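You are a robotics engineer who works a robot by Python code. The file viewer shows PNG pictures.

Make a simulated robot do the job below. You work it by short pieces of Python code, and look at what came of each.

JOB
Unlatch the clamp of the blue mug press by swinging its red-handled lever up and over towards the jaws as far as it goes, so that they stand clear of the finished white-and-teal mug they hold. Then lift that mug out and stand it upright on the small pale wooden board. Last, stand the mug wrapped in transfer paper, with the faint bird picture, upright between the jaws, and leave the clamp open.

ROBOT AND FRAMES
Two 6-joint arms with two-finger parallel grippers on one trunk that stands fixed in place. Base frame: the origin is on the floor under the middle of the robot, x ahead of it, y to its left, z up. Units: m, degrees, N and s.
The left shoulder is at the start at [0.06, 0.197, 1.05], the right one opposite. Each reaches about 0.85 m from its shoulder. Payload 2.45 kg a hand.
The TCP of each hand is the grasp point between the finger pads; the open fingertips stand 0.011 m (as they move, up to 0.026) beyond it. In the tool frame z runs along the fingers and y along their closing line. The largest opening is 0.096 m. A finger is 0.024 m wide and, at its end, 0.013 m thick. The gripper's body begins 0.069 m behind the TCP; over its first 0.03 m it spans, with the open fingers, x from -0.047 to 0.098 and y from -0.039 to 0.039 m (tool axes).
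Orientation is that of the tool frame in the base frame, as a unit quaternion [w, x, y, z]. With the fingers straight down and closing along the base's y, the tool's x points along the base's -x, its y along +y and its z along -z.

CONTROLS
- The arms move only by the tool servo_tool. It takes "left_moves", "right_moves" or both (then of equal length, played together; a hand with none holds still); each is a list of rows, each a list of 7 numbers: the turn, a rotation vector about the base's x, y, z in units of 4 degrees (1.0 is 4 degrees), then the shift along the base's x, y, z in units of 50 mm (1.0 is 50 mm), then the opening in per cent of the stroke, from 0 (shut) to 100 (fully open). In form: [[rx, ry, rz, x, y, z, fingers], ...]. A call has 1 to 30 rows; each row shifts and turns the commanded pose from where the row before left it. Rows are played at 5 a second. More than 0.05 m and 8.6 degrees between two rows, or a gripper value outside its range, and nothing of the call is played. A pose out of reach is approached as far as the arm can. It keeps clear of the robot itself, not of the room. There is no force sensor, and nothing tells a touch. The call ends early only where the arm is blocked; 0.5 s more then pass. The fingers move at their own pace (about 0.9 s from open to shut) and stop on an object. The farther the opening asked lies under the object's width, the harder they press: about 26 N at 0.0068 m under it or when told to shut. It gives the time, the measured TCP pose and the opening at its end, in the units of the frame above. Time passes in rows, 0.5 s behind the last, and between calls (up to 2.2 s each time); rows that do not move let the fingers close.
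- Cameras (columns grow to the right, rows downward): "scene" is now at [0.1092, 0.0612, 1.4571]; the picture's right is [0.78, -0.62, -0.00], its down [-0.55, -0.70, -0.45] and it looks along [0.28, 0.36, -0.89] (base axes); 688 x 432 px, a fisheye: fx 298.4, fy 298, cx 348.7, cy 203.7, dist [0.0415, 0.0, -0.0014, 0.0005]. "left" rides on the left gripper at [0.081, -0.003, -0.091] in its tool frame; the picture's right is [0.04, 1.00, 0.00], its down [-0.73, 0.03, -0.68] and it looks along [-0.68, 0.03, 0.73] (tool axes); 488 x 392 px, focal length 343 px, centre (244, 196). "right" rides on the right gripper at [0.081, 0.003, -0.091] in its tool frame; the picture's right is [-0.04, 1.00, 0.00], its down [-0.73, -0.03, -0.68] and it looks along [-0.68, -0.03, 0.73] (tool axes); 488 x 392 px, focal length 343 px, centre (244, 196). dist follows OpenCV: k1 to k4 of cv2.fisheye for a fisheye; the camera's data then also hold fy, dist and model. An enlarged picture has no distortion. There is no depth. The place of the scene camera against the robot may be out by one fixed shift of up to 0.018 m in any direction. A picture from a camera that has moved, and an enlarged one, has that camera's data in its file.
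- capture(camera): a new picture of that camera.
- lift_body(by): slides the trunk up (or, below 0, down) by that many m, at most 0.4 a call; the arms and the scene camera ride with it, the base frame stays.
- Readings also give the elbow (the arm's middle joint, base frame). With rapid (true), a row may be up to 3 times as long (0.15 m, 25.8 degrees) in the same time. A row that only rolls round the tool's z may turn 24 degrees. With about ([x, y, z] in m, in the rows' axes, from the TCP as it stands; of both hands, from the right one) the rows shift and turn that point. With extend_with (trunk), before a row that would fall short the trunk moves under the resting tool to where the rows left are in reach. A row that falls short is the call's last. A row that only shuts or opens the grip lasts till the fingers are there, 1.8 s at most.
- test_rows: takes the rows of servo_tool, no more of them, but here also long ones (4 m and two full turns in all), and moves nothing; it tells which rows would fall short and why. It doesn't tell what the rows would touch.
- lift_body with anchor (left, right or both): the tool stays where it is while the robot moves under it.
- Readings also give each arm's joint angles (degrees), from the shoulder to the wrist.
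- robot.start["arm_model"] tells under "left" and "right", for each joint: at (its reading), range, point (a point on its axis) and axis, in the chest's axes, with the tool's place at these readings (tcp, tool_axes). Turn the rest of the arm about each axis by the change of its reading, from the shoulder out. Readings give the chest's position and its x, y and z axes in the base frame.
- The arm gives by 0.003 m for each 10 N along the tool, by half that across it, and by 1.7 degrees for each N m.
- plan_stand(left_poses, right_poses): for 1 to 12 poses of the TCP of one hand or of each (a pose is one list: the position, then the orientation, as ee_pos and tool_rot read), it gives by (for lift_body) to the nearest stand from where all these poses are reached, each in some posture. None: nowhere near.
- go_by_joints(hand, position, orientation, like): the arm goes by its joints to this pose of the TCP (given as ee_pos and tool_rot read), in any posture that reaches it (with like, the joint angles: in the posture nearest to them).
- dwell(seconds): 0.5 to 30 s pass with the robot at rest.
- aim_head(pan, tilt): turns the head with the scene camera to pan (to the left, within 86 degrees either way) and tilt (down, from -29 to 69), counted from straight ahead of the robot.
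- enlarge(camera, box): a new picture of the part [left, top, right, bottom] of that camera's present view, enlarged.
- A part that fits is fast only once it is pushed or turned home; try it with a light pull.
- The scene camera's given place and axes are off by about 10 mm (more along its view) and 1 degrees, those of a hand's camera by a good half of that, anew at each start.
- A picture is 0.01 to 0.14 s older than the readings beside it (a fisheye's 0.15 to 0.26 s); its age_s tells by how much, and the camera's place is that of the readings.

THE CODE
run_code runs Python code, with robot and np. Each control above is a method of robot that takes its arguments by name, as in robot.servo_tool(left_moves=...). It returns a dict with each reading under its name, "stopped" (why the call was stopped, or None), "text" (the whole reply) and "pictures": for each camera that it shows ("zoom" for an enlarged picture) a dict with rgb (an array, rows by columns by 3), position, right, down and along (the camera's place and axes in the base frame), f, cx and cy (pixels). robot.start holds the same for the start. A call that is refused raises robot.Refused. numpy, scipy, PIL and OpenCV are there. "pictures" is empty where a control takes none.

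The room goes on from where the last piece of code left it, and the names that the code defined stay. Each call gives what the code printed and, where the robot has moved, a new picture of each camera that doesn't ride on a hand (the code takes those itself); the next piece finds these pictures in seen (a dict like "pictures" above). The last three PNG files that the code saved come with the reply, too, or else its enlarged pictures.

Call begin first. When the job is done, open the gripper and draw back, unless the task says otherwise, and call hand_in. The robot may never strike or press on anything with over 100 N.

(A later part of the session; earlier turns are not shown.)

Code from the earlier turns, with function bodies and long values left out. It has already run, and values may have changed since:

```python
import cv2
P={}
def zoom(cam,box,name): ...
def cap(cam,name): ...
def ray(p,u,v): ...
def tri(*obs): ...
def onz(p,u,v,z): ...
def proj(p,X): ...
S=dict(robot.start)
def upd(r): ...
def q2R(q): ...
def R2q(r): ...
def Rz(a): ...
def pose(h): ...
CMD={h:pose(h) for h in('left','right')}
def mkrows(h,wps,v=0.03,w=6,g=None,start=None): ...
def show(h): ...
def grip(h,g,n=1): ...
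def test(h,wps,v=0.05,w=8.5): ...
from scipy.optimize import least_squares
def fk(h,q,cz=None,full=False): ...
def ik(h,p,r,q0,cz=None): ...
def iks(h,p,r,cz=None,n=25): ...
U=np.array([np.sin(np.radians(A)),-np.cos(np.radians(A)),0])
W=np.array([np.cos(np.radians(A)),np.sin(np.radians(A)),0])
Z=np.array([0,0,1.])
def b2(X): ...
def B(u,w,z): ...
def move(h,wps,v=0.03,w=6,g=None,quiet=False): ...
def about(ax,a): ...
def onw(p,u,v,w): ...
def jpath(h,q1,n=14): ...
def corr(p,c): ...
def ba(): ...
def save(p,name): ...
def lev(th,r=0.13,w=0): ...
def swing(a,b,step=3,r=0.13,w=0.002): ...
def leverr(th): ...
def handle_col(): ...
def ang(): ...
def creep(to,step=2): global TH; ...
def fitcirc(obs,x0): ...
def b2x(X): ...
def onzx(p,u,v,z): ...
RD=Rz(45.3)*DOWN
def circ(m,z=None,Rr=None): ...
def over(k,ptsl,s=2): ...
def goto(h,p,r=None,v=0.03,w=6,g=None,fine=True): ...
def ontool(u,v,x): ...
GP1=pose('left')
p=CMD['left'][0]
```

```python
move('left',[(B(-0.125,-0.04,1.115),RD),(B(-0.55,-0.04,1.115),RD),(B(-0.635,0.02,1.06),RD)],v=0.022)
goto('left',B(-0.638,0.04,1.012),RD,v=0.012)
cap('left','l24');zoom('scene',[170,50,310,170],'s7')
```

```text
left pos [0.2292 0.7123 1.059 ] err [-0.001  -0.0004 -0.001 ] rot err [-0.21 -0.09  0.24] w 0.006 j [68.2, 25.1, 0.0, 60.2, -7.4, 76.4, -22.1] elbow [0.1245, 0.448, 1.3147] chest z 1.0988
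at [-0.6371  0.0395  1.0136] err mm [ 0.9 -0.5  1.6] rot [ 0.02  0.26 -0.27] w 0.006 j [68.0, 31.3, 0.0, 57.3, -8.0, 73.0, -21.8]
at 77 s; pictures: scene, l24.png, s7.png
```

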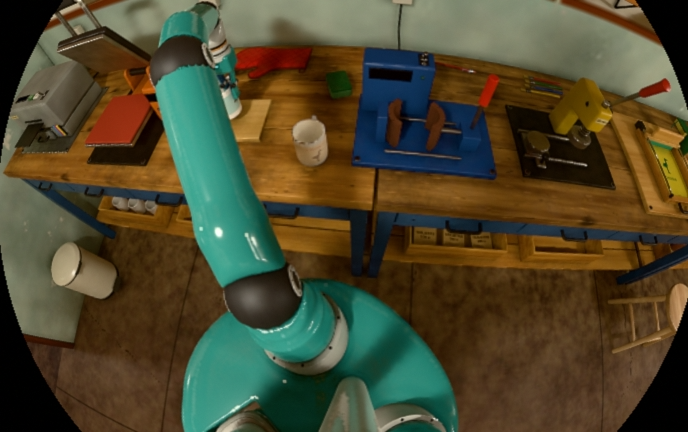

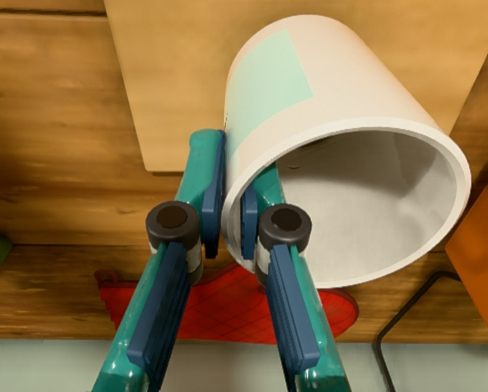

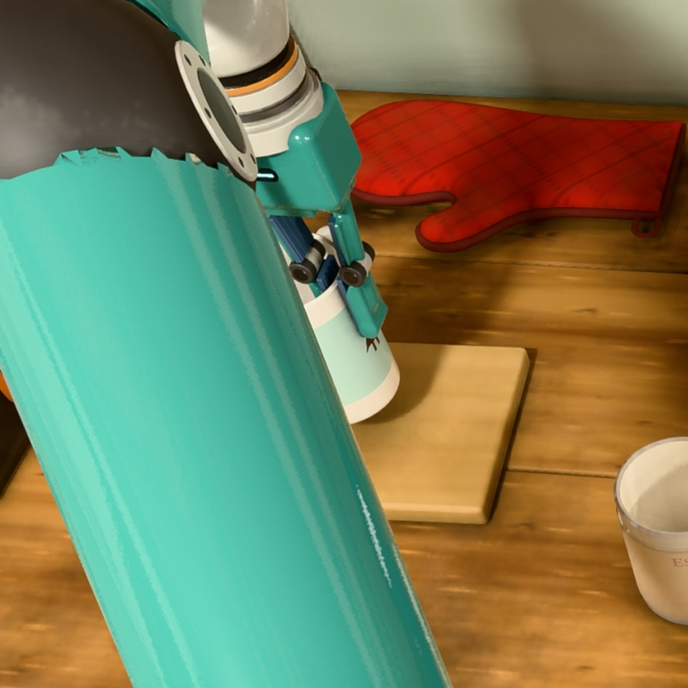

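```python
def gray(im): return cv2.cvtColor(im,cv2.COLOR_RGB2GRAY).astype(np.float32)
def shift(a,b,box=(350,105,430,145),m=14):
    x0,y0,x1,y1=box;r=cv2.matchTemplate(gray(b)[y0-m:y1+m,x0-m:x1+m],gray(a)[y0:y1,x0:x1],cv2.TM_CCOEFF_NORMED)
    _,mx,_,(x,y)=cv2.minMaxLoc(r)
    dy=0
    if 0<y<2*m: dy=0.5*(r[y-1,x]-r[y+1,x])/(r[y-1,x]-2*r[y,x]+r[y+1,x])
    return x-m,round(float(y-m+dy),1),round(mx,2)
print('resting ref',shift(P['l24']['rgb'],P['l21']['rgb']))
goto('left',B(-0.638,0.04,0.992),RD,v=0.007)
ref=cap('left','l25')['rgb']
def lower(n,ref,step=0.002,th=2.5):
    for i in range(n):
        move('left',[(CMD['left'][0]-step*Z,None)],quiet=True)
        im=robot.capture(camera='left')['pictures']['left']['rgb'];s=shift(ref,im)
        print('cmd',CMD['left'][0][2].round(4),'z',pose('left')[0][2],'rim',s,'w',S['left_gripper_width'])
        if s[1]>th: break
lower(9,ref)
cap('left','l26');zoom('scene',[170,50,310,170],'s7')
```

```text
resting ref (-14, 2.4, 0.92)
at [-0.6355  0.0411  0.9913] err mm [ 2.5  1.1 -0.7] rot [-0.11 -0.04 -0.27] w 0.006 j [68.3, 32.2, 0.0, 59.9, -7.7, 69.3, -21.8]
cmd 0.99 z 0.9889 rim (0, -0.0, 1.0) w 0.006
cmd 0.988 z 0.9872 rim (0, -0.0, 1.0) w 0.006
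cmd 0.986 z 0.9857 rim (0, -0.0, 1.0) w 0.006
cmd 0.984 z 0.9833 rim (0, -0.0, 1.0) w 0.006
cmd 0.982 z 0.9825 rim (-2, 0.9, 1.0) w 0.006
cmd 0.98 z 0.9809 rim (-5, 2.1, 0.99) w 0.006
cmd 0.978 z 0.9804 rim (-6, 2.0, 0.99) w 0.006
cmd 0.976 z 0.9804 rim (-6, 2.0, 0.99) w 0.006
cmd 0.974 z 0.9804 rim (-7, 2.2, 0.99) w 0.006
at 83 s; pictures: scene, l25.png, l26.png, s7.png
```

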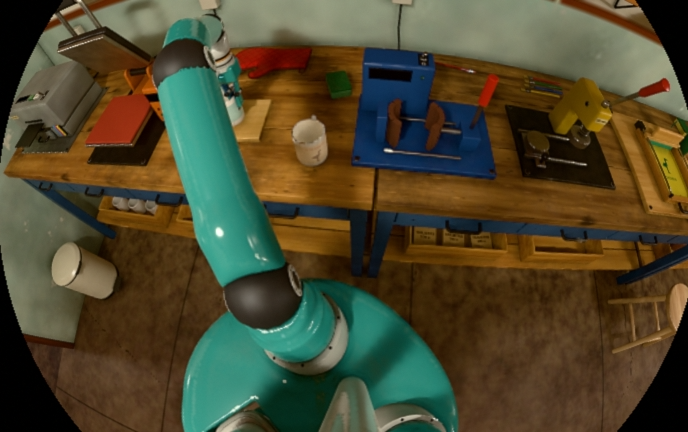

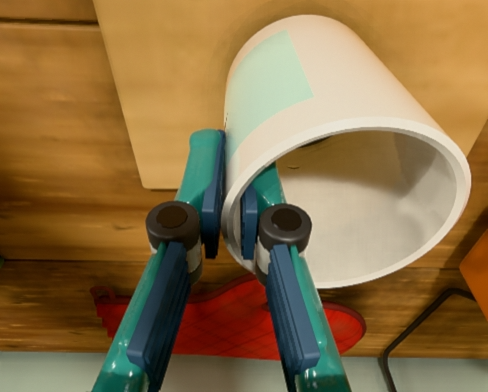

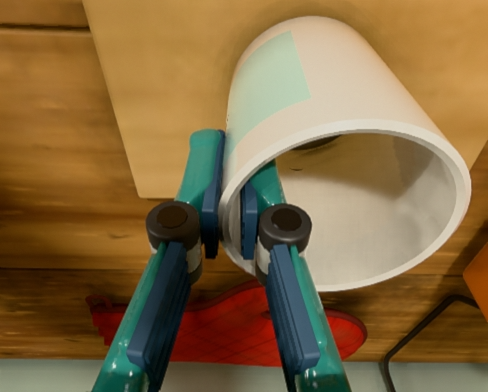

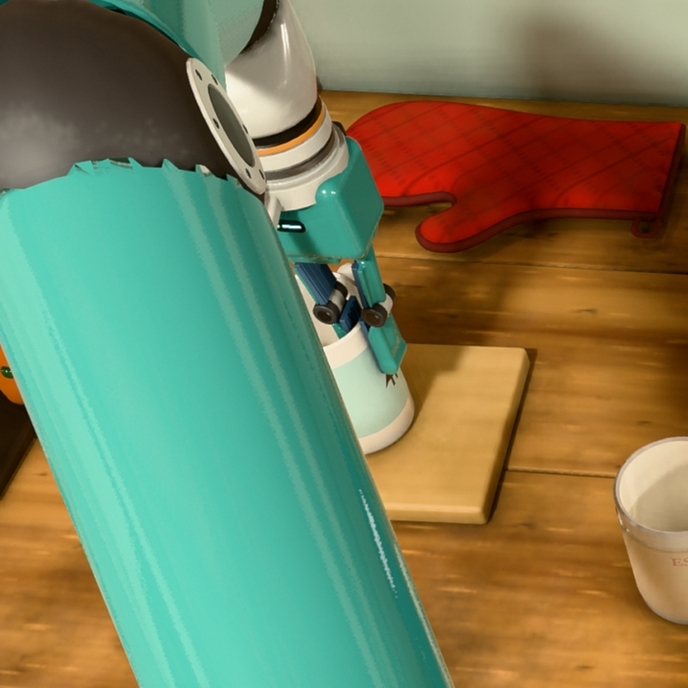

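```python
move('left',[(CMD['left'][0]+0.005*Z,None)])
grip('left',22)
cap('left','l27')
CMD['left']=pose('left');p=CMD['left'][0]
move('left',[(p+0.05*Z,RD)],v=0.01)
move('left',[(B(-0.62,-0.03,1.08),RD)],v=0.02)
cap('left','l28')
```

```text
left pos [0.2435 0.7282 0.9805] err [ 0.0014 -0.0008  0.0015] rot err [ 0.26 -0.02 -0.27] w 0.006 j [68.3, 32.7, 0.0, 61.2, -7.9, 67.4, -21.4] elbow [0.139, 0.4715, 1.2795] chest z 1.0989
left pos [0.2447 0.7289 0.9787] err [ 0.0026 -0.0001 -0.0003] rot err [ 0.26 -0.02 -0.27] w 0.021 j [68.3, 32.9, 0.0, 61.3, -8.0, 67.1, -21.3] elbow [0.1381, 0.4739, 1.2788] chest z 1.099
left pos [0.2448 0.7279 1.0287] err [ 0.0001 -0.001   0.    ] rot err [ 0.02  0.26 -0.38] w 0.021 j [67.5, 30.8, 0.0, 55.4, -8.0, 75.4, -21.6] elbow [0.1363, 0.4648, 1.288] chest z 1.099
left pos [0.204  0.6668 1.0812] err [-0.0017  0.0002  0.0012] rot err [ 0.21  0.09 -0.17] w 0.021 j [68.6, 13.5, 0.0, 76.6, -7.8, 71.3, -22.2] elbow [0.1006, 0.4031, 1.3612] chest z 1.099
at 87 s; pictures: scene, l27.png, l28.png
```

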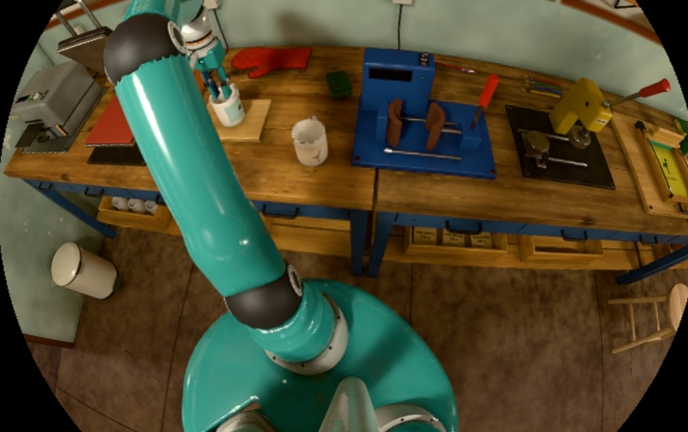

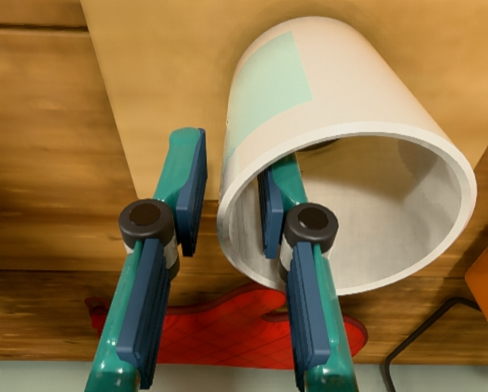

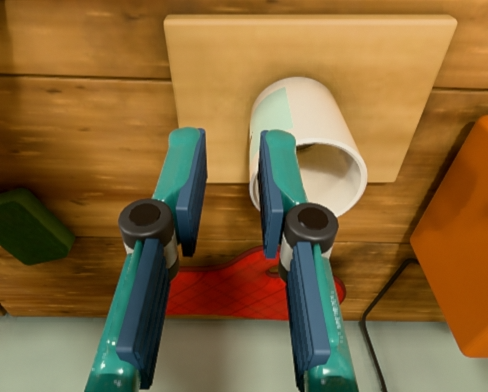

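```python
move('left',[(B(-0.373,-0.067,1.08),RD)],g=20)
goto('left',B(-0.373,-0.067,1.017),RD,v=0.015)
cap('left','l29')
```

```text
left pos [0.3556 0.4669 1.0801] err [0.0004 0.0004 0.0001] rot err [-0.15  0.06 -0.12] w 0.0187 j [31.9, 4.8, 0.0, 101.6, -18.8, 63.9, 20.1] elbow [0.1132, 0.3427, 1.3986] chest z 1.099
at [-0.3725 -0.0676  1.0181] err mm [ 0.5 -0.6  1.1] rot [ 0.26 -0.02 -0.02] w 0.0187 j [34.4, 9.3, 0.0, 108.5, -21.3, 52.4, 22.4]
at 92 s; pictures: scene, l29.png
```

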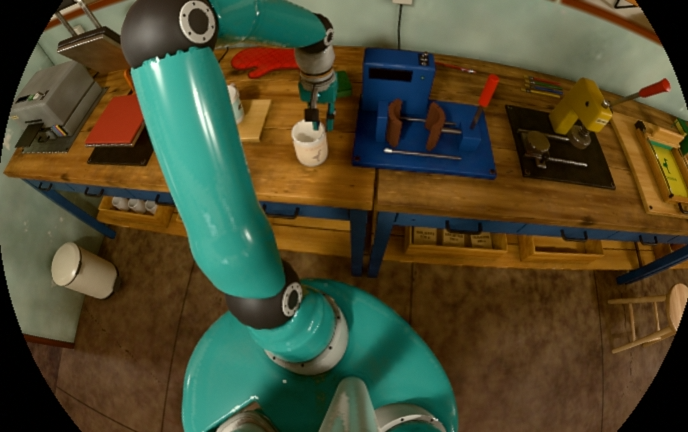

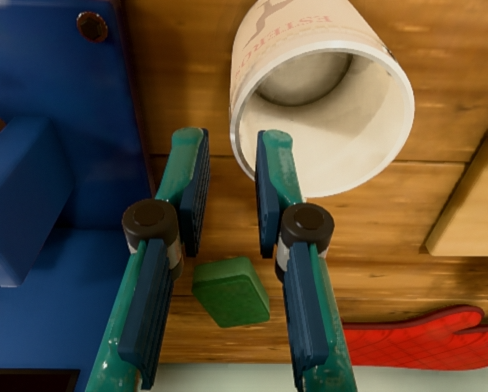

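```python
def fitR(obs,x0,Rr=0.0403):
    def f(x): return [np.hypot(*(b2x(onzx(k,u,v,x[2]))[:2]-x[:2]))-Rr for k,pts in obs.items() for u,v in pts]
    s=least_squares(f,x0);return s.x.round(4),np.abs(s.fun).max().round(4)
a=fitR({'l19':[(221,128),(409,118),(318,42),(305,200)]},[-0.17,0,0.99]);print(a)
b=fitR({'l29':[(229,125),(414,112),(325,40),(312,197)]},[-0.41,-0.07,0.97]);print(b)
print(fitR({'l29':[(229,125),(414,112),(325,40),(312,197)],'l17z':[(133,185),(435,190),(284,44),(284,329)]},[-0.41,-0.07,0.97]))
off=b2x(GP1[0])-a[0];print('tcp rel',off)
g2=b[0]+off;print(g2)
print('handle dir',b2(onz('l17z',271,362,0.9585))-b[0],b2(onz('l18z',251,350,0.978))-a[0])
```

```text
(array([-1.710e-01,  1.000e-04,  9.939e-01]), np.float64(0.0004))
(array([-0.4115, -0.0686,  0.9739]), np.float64(0.0002))
(array([-0.4111, -0.0684,  0.9742]), np.float64(0.0006))
tcp rel [ 0.03927114  0.00122614 -0.0104    ]
[-0.37222886 -0.06737386  0.9635    ]
handle dir [ 0.0009  0.065  -0.0154] [-0.0012  0.0633 -0.0159]
at 92 s; pictures: none, as the robot has not moved
```

```python
goto('left',B(-0.3735,-0.068,1.0),RD,v=0.01)
goto('left',B(-0.3735,-0.068,0.9635),RD,v=0.008)
cap('left','l30')
```

```text
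at [-0.3727 -0.0692  1.0006] err mm [ 0.8 -1.2  0.6] rot [ 0.26 -0.02 -0.02] w 0.0187 j [35.4, 10.7, 0.0, 110.1, -22.0, 49.2, 22.8]
at [-0.3721 -0.0688  0.9623] err mm [ 1.4 -0.8 -1.2] rot [ 0.09 -0.21 -0.12] w 0.0187 j [37.1, 14.5, 0.0, 112.3, -23.5, 43.0, 23.9]
at 95 s; pictures: scene, l30.png
```

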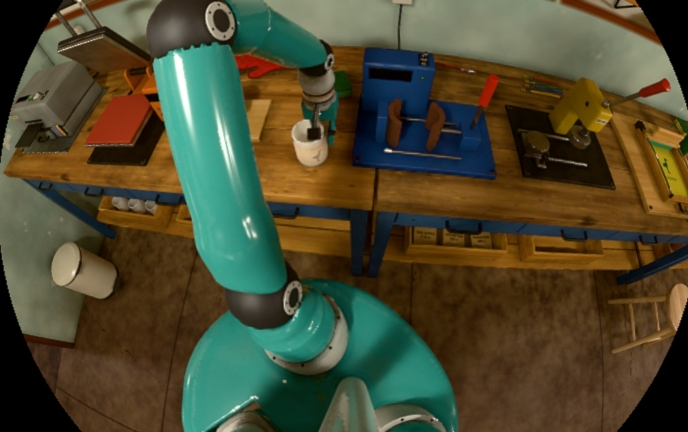

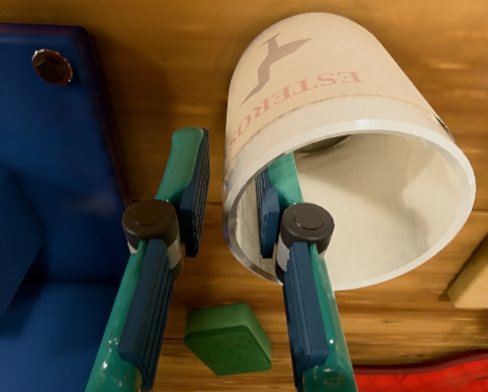

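```python
grip('left',0)
upd(robot.dwell(seconds=0.5));GP2=pose('left');print(b2(GP2[0]),S['left_gripper_width'])
cap('left','l31')
CMD['left']=pose('left')
move('left',[(GP2[0]+0.03*Z,RD)],v=0.006)
cap('left','l32')
```

```text
left pos [0.3543 0.4644 0.9618] err [ 0.0001 -0.0018 -0.0017] rot err [ 0.09 -0.21 -0.12] w 0.0059 j [37.2, 14.4, 0.0, 112.5, -23.6, 42.8, 23.9] elbow [0.1547, 0.3733, 1.3712] chest z 1.099
[-0.3721 -0.0691  0.9618] 0.0059
left pos [0.3542 0.4657 0.9922] err [-0.0002  0.0013  0.0004] rot err [ 0.03 -0.36 -0.12] w 0.0059 j [36.0, 11.3, 0.0, 110.7, -21.7, 47.8, 22.3] elbow [0.1414, 0.3624, 1.3792] chest z 1.099
at 98 s; pictures: scene, l31.png, l32.png
```

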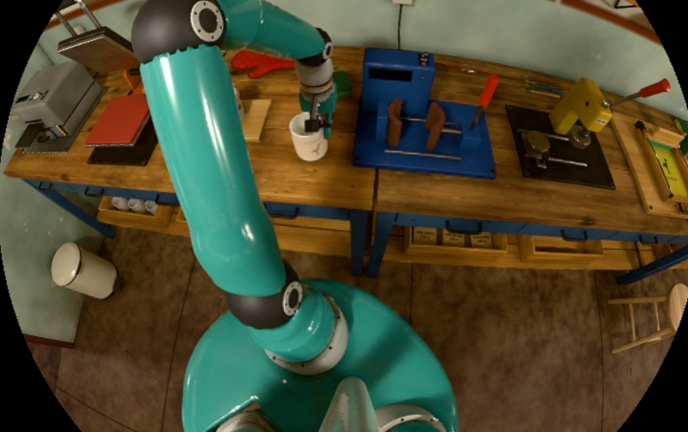

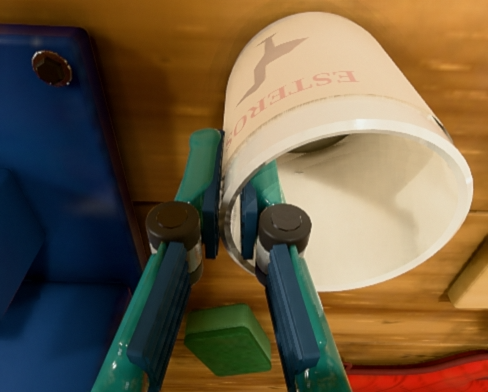

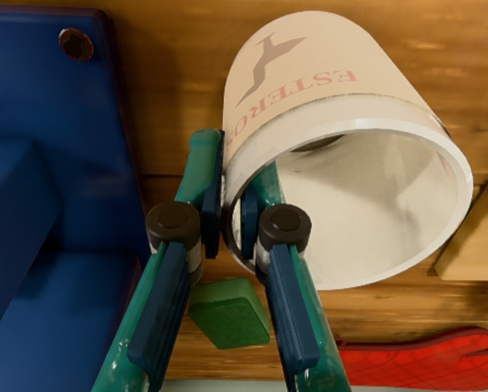

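```python
move('left',[(B(-0.372,-0.068,1.115),RD),(B(-0.124,-0.045,1.115),RD)],v=0.02)
goto('left',B(-0.1235,0.0,1.112),RD,v=0.012)
cap('left','l33');zoom('scene',[340,30,500,170],'s8')
```

```text
left pos [0.548  0.3086 1.1169] err [0.0003 0.0016 0.0019] rot err [-0.34  0.23  0.09] w 0.0059 j [2.6, 30.7, 0.0, 67.8, -20.0, 81.4, 45.7] elbow [0.261, 0.3001, 1.3484] chest z 1.0991
at [-1.2520e-01  9.0000e-04  1.1135e+00] err mm [-1.7  0.9  1.5] rot [ 0.13 -0.32 -0.02] w 0.0059 j [5.8, 37.9, 0.0, 53.5, -20.1, 86.3, 40.3]
at 104 s; pictures: scene, l33.png, s8.png
```

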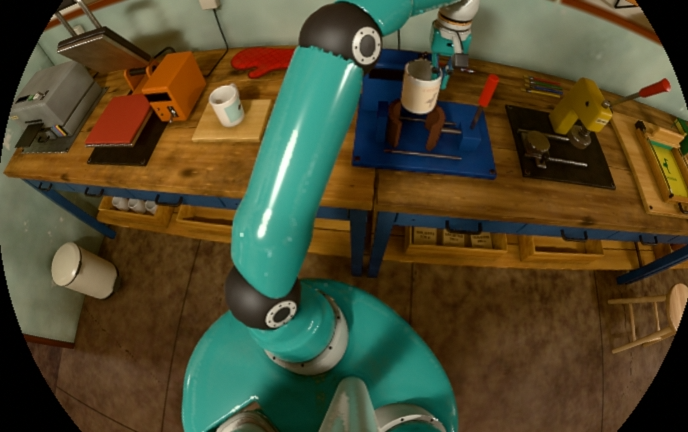

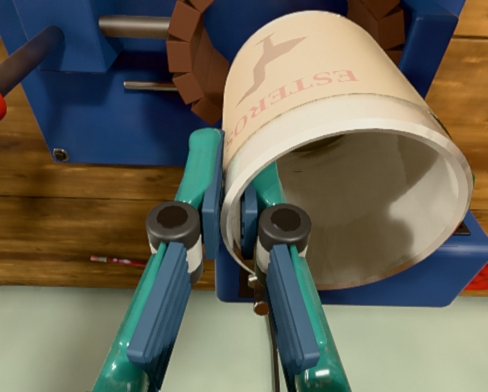

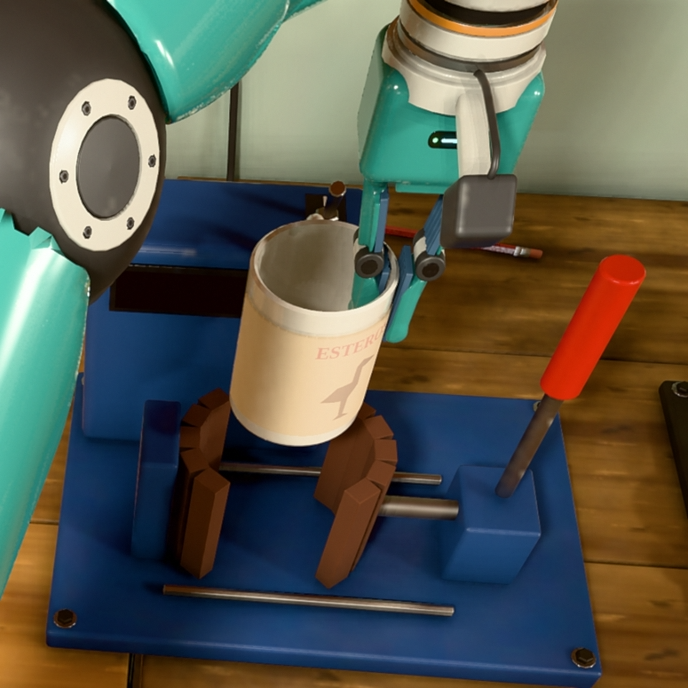

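```python
CMD['left']=pose('left')
move('left',[(B(-0.1245,0.0,1.09),RD),(B(-0.1245,0.0,1.06),RD)],v=0.006);print(b2(pose('left')[0]))
cap('left','l34');zoom('scene',[370,60,460,160],'s9');print(shift(P['l33']['rgb'],P['l34']['rgb']))
```

```text
left pos [0.5783 0.3393 1.059 ] err [-0.0007 -0.0001 -0.001 ] rot err [ 0.42  0.18 -0.02] w 0.0059 j [7.7, 38.4, 0.0, 63.1, -20.8, 76.6, 42.1] elbow [0.2922, 0.3114, 1.3149] chest z 1.0991
[-1.250e-01 -5.000e-04  1.059e+00]
(0, -0.2, 0.97)
at 106 s; pictures: scene, l34.png, s9.png
```

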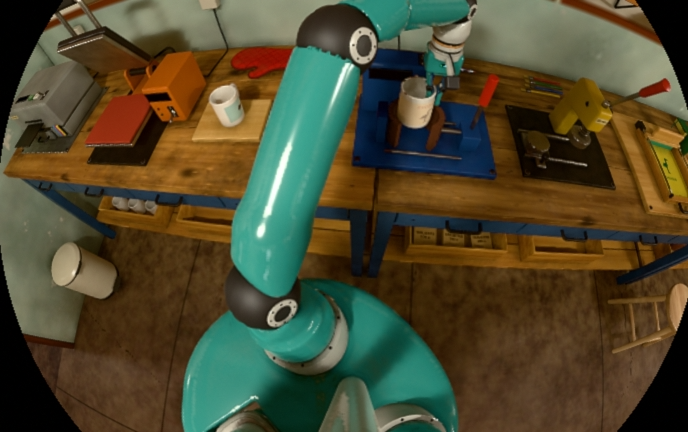

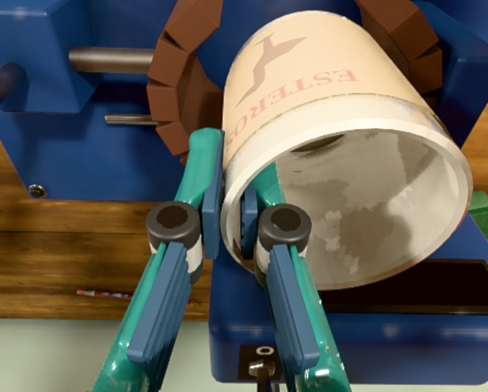

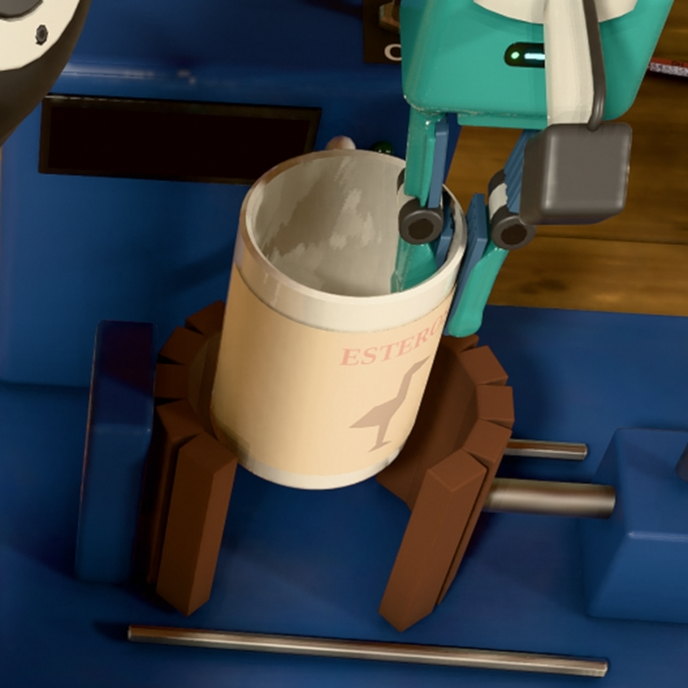

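```python
move('left',[(B(-0.1245,0.0005,1.02),RD),(B(-0.1285,0.001,0.992),RD)],v=0.006);print(b2(pose('left')[0]))
ref=cap('left','l35')['rgb'];print(shift(P['l33']['rgb'],ref))
def lower2(n,ref,step=0.002):
    b=pose('left')[0][2]-CMD['left'][0][2]
    for i in range(n):
        move('left',[(CMD['left'][0]-step*Z,None)],quiet=True)
        im=robot.capture(camera='left')['pictures']['left']['rgb'];s=shift(ref,im)
        lag=pose('left')[0][2]-CMD['left'][0][2]-b
        print('cmd',CMD['left'][0][2].round(4),b2(pose('left')[0]),'lag',round(lag,4),'rim',s,'w',S['left_gripper_width'])
        if lag>0.0022: break
lower2(7,ref)
cap('left','l36');zoom('scene',[370,60,460,160],'s9')
```

```text
left pos [0.5773 0.3426 0.9911] err [ 0.0004 -0.0003 -0.0009] rot err [ 0.32  0.13 -0.02] w 0.0059 j [10.6, 41.2, 0.0, 70.4, -21.9, 66.2, 43.3] elbow [0.3049, 0.3182, 1.299] chest z 1.0991
[-0.128   0.0011  0.9911]
(-4, -0.2, 0.96)
cmd 0.99 [-1.284e-01  4.000e-04  9.895e-01] lag 0.0004 rim (0, 0.0, 1.0) w 0.0059
cmd 0.988 [-1.283e-01  9.000e-04  9.886e-01] lag 0.0015 rim (0, 0.0, 1.0) w 0.0059
cmd 0.986 [-1.291e-01  1.000e-04  9.856e-01] lag 0.0005 rim (0, 0.1, 0.99) w 0.0059
cmd 0.984 [-1.287e-01  5.000e-04  9.821e-01] lag -0.001 rim (-1, 0.1, 0.99) w 0.0059
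cmd 0.982 [-1.276e-01 -7.000e-04  9.830e-01] lag 0.0019 rim (0, 0.8, 0.99) w 0.0059
cmd 0.98 [-1.276e-01 -7.000e-04  9.829e-01] lag 0.0038 rim (-1, 1.0, 0.99) w 0.0059
at 113 s; pictures: scene, l35.png, l36.png, s9.png
```

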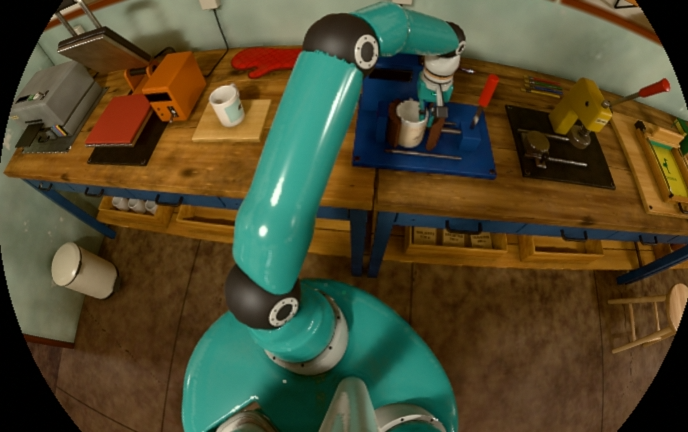

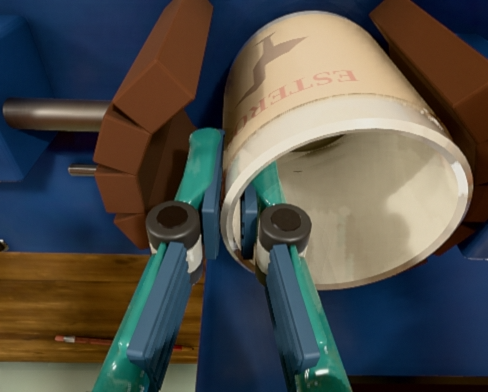

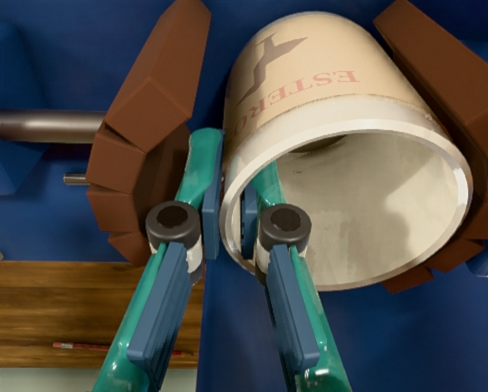

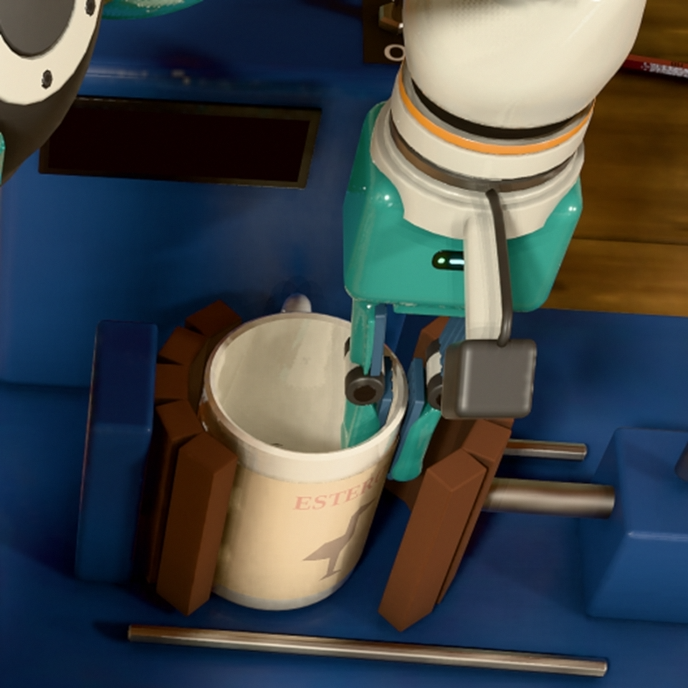

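```python
move('left',[(CMD['left'][0]+0.002*Z,None)])
grip('left',18)
cap('left','l37')
CMD['left']=pose('left');p=CMD['left'][0]
move('left',[(p+0.055*Z,RD)],v=0.007)
cap('left','l38')
move('left',[(B(-0.15,-0.03,1.10),RD)],v=0.02)
grip('left',100)
cap('left','l39');zoom('left',[130,0,380,200],'l39z')
```

```text
left pos [0.5762 0.3412 0.983 ] err [-0.0007 -0.0017  0.001 ] rot err [ 0.47  0.07 -0.02] w 0.0059 j [10.8, 41.6, 0.0, 71.3, -22.4, 64.9, 43.7] elbow [0.3026, 0.324, 1.298] chest z 1.0992
left pos [0.5778 0.3416 0.9825] err [ 0.0009 -0.0013  0.0005] rot err [ 0.12  0.3  -0.02] w 0.0168 j [10.9, 42.0, 0.0, 70.5, -21.9, 65.5, 43.2] elbow [0.3063, 0.3171, 1.2946] chest z 1.0992
left pos [0.5757 0.3434 1.0361] err [-0.0021  0.0018 -0.0014] rot err [-0.21 -0.09 -0.02] w 0.0168 j [9.1, 38.7, 0.0, 66.2, -20.5, 72.8, 41.9] elbow [0.2913, 0.313, 1.3123] chest z 1.0993
left pos [0.5385 0.3359 1.1008] err [-0.0013 -0.0001  0.0008] rot err [-0.21 -0.09 -0.12] w 0.0168 j [6.5, 29.1, 0.0, 71.5, -20.2, 77.6, 42.8] elbow [0.2516, 0.3129, 1.3525] chest z 1.0992
left pos [0.539  0.3358 1.099 ] err [-0.0008 -0.0002 -0.001 ] rot err [ 0.15 -0.06 -0.12] w 0.0962 j [6.4, 28.9, 0.0, 72.2, -20.6, 77.2, 43.1] elbow [0.2527, 0.31, 1.352] chest z 1.0992
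at 119 s; pictures: scene, l38.png, l39.png, l39z.png
```

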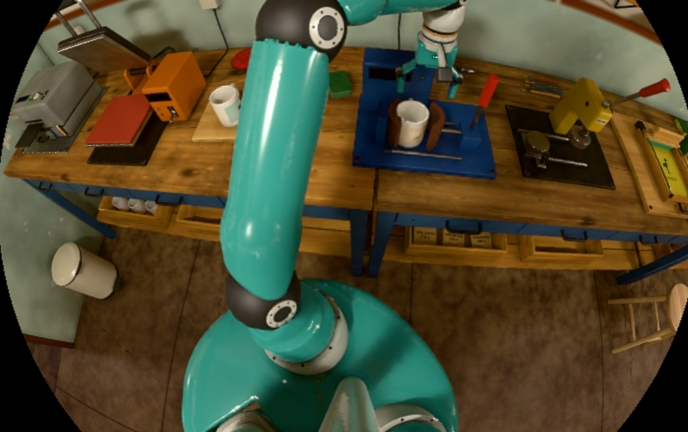

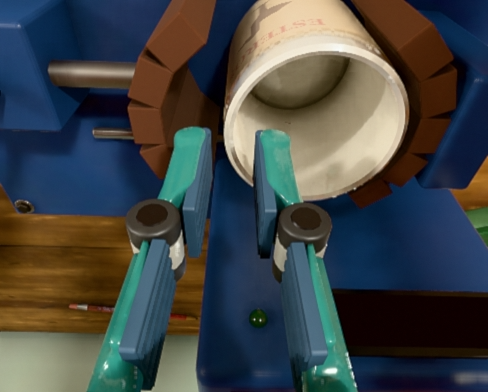

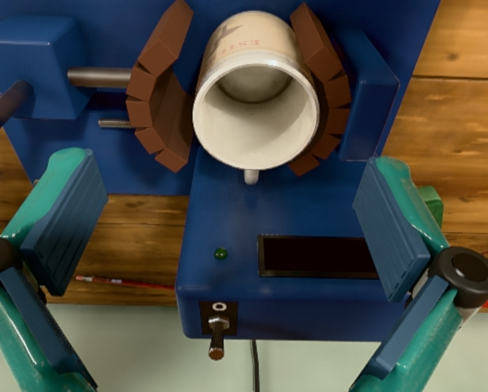

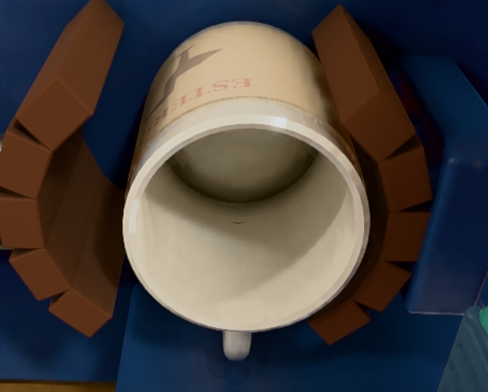

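```python
print(fitR({'l39z':[(123,222),(370,220),(249,113),(245,331)],'l38':[(222,128),(409,117),(318,43),(305,199)]},[-0.17,0,0.99]))
move('left',[(B(-0.15,-0.10,1.16),RD),(B(-0.10,-0.27,1.22),RD)])
upd(robot.dwell(seconds=3))
cap('left','l40');zoom('scene',[170,40,360,180],'s10')
move('left',[(B(-0.40,-0.32,1.25),RD)])
zoom('scene',[340,30,520,190],'s11')
x,e=tri(('s8',622,270),('l12',233,13));print('lever tip',b2(x),e)
```

```text
(array([-0.1652,  0.0011,  0.9935]), np.float64(0.0017))
left pos [0.4048 0.1313 1.2201] err [-0.0017  0.0011  0.0001] rot err [ 0.24 -0.27 -0.12] w 0.0962 j [-27.6, 11.4, 0.0, 90.1, -18.1, 88.0, 75.0] elbow [0.1492, 0.2649, 1.4163] chest z 1.0992
left pos [0.1579 0.3076 1.2488] err [-0.0002  0.0019 -0.0012] rot err [ 0.09 -0.21 -0.02] w 0.0962 j [-14.3, -36.8, 0.0, 114.0, -20.4, 106.6, 54.3] elbow [-0.1061, 0.3353, 1.3561] chest z 1.0992
lever tip [-0.0044  0.0028  1.1278] [0.0017, 0.0017]
at 127 s; pictures: scene, l40.png, s10.png, s11.png
```

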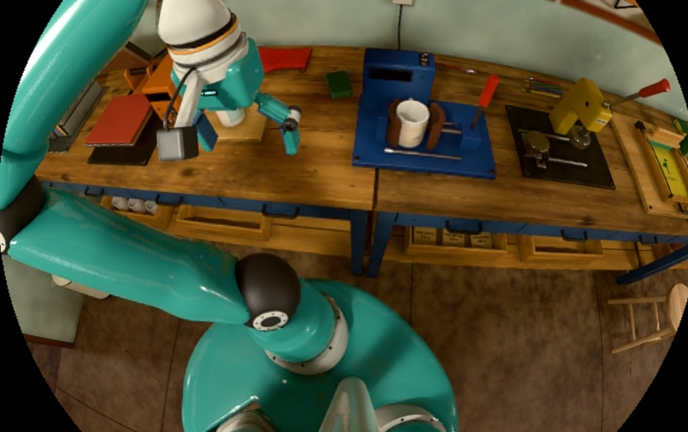

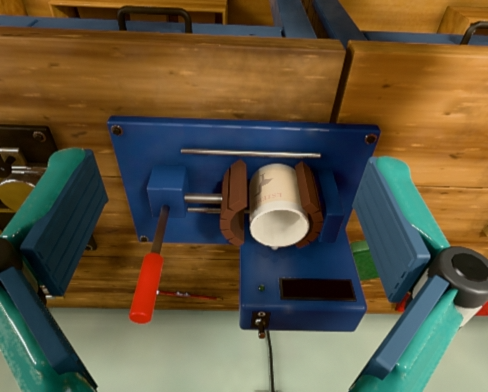

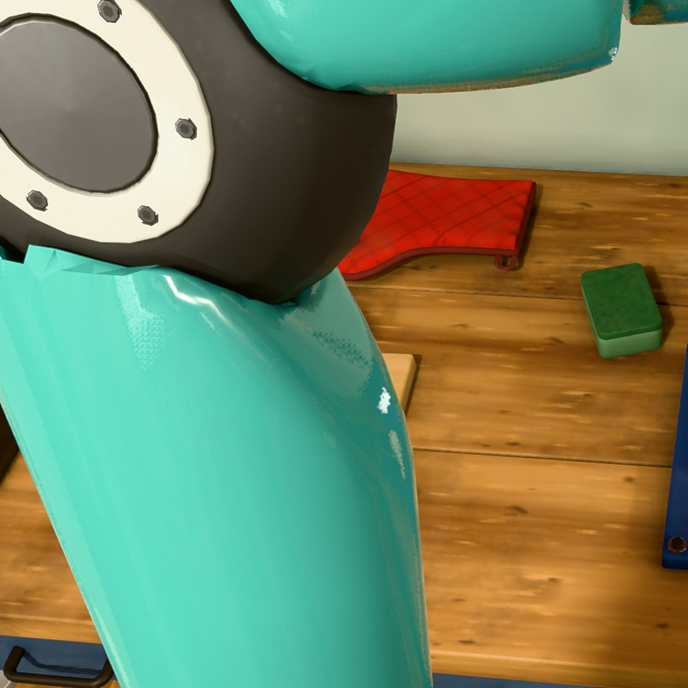

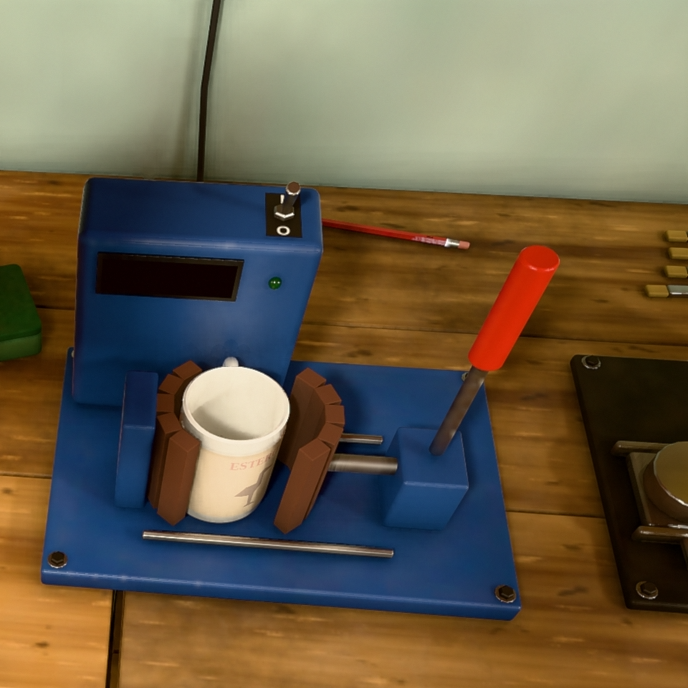

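```python
zoom('left',[330,100,488,230],'l41z')
move('left',[(B(-0.58,-0.28,1.22),RD)])
cap('left','l41')
```

```text
left pos [0.0566 0.4614 1.2175] err [-0.0017  0.0007 -0.0025] rot err [ 0.09 -0.21 -0.02] w 0.0962 j [92.1, -30.2, 0.0, 106.3, 1.0, 83.8, -46.9] elbow [0.0649, 0.1738, 1.4364] chest z 1.0992
at 129 s; pictures: scene, l41z.png, l41.png
```

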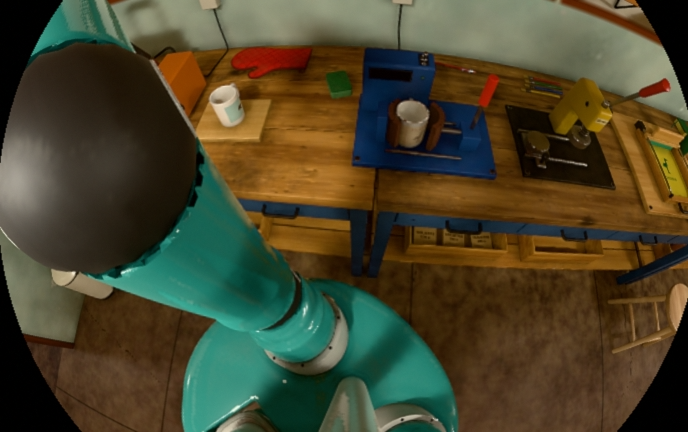

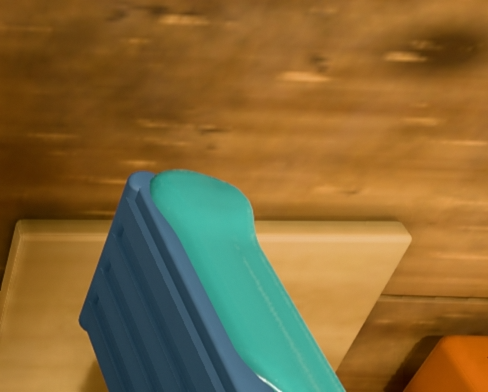

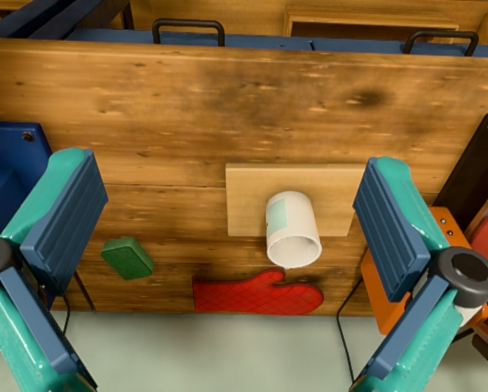

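Request:
hand_in()

```text
Handed in.
```

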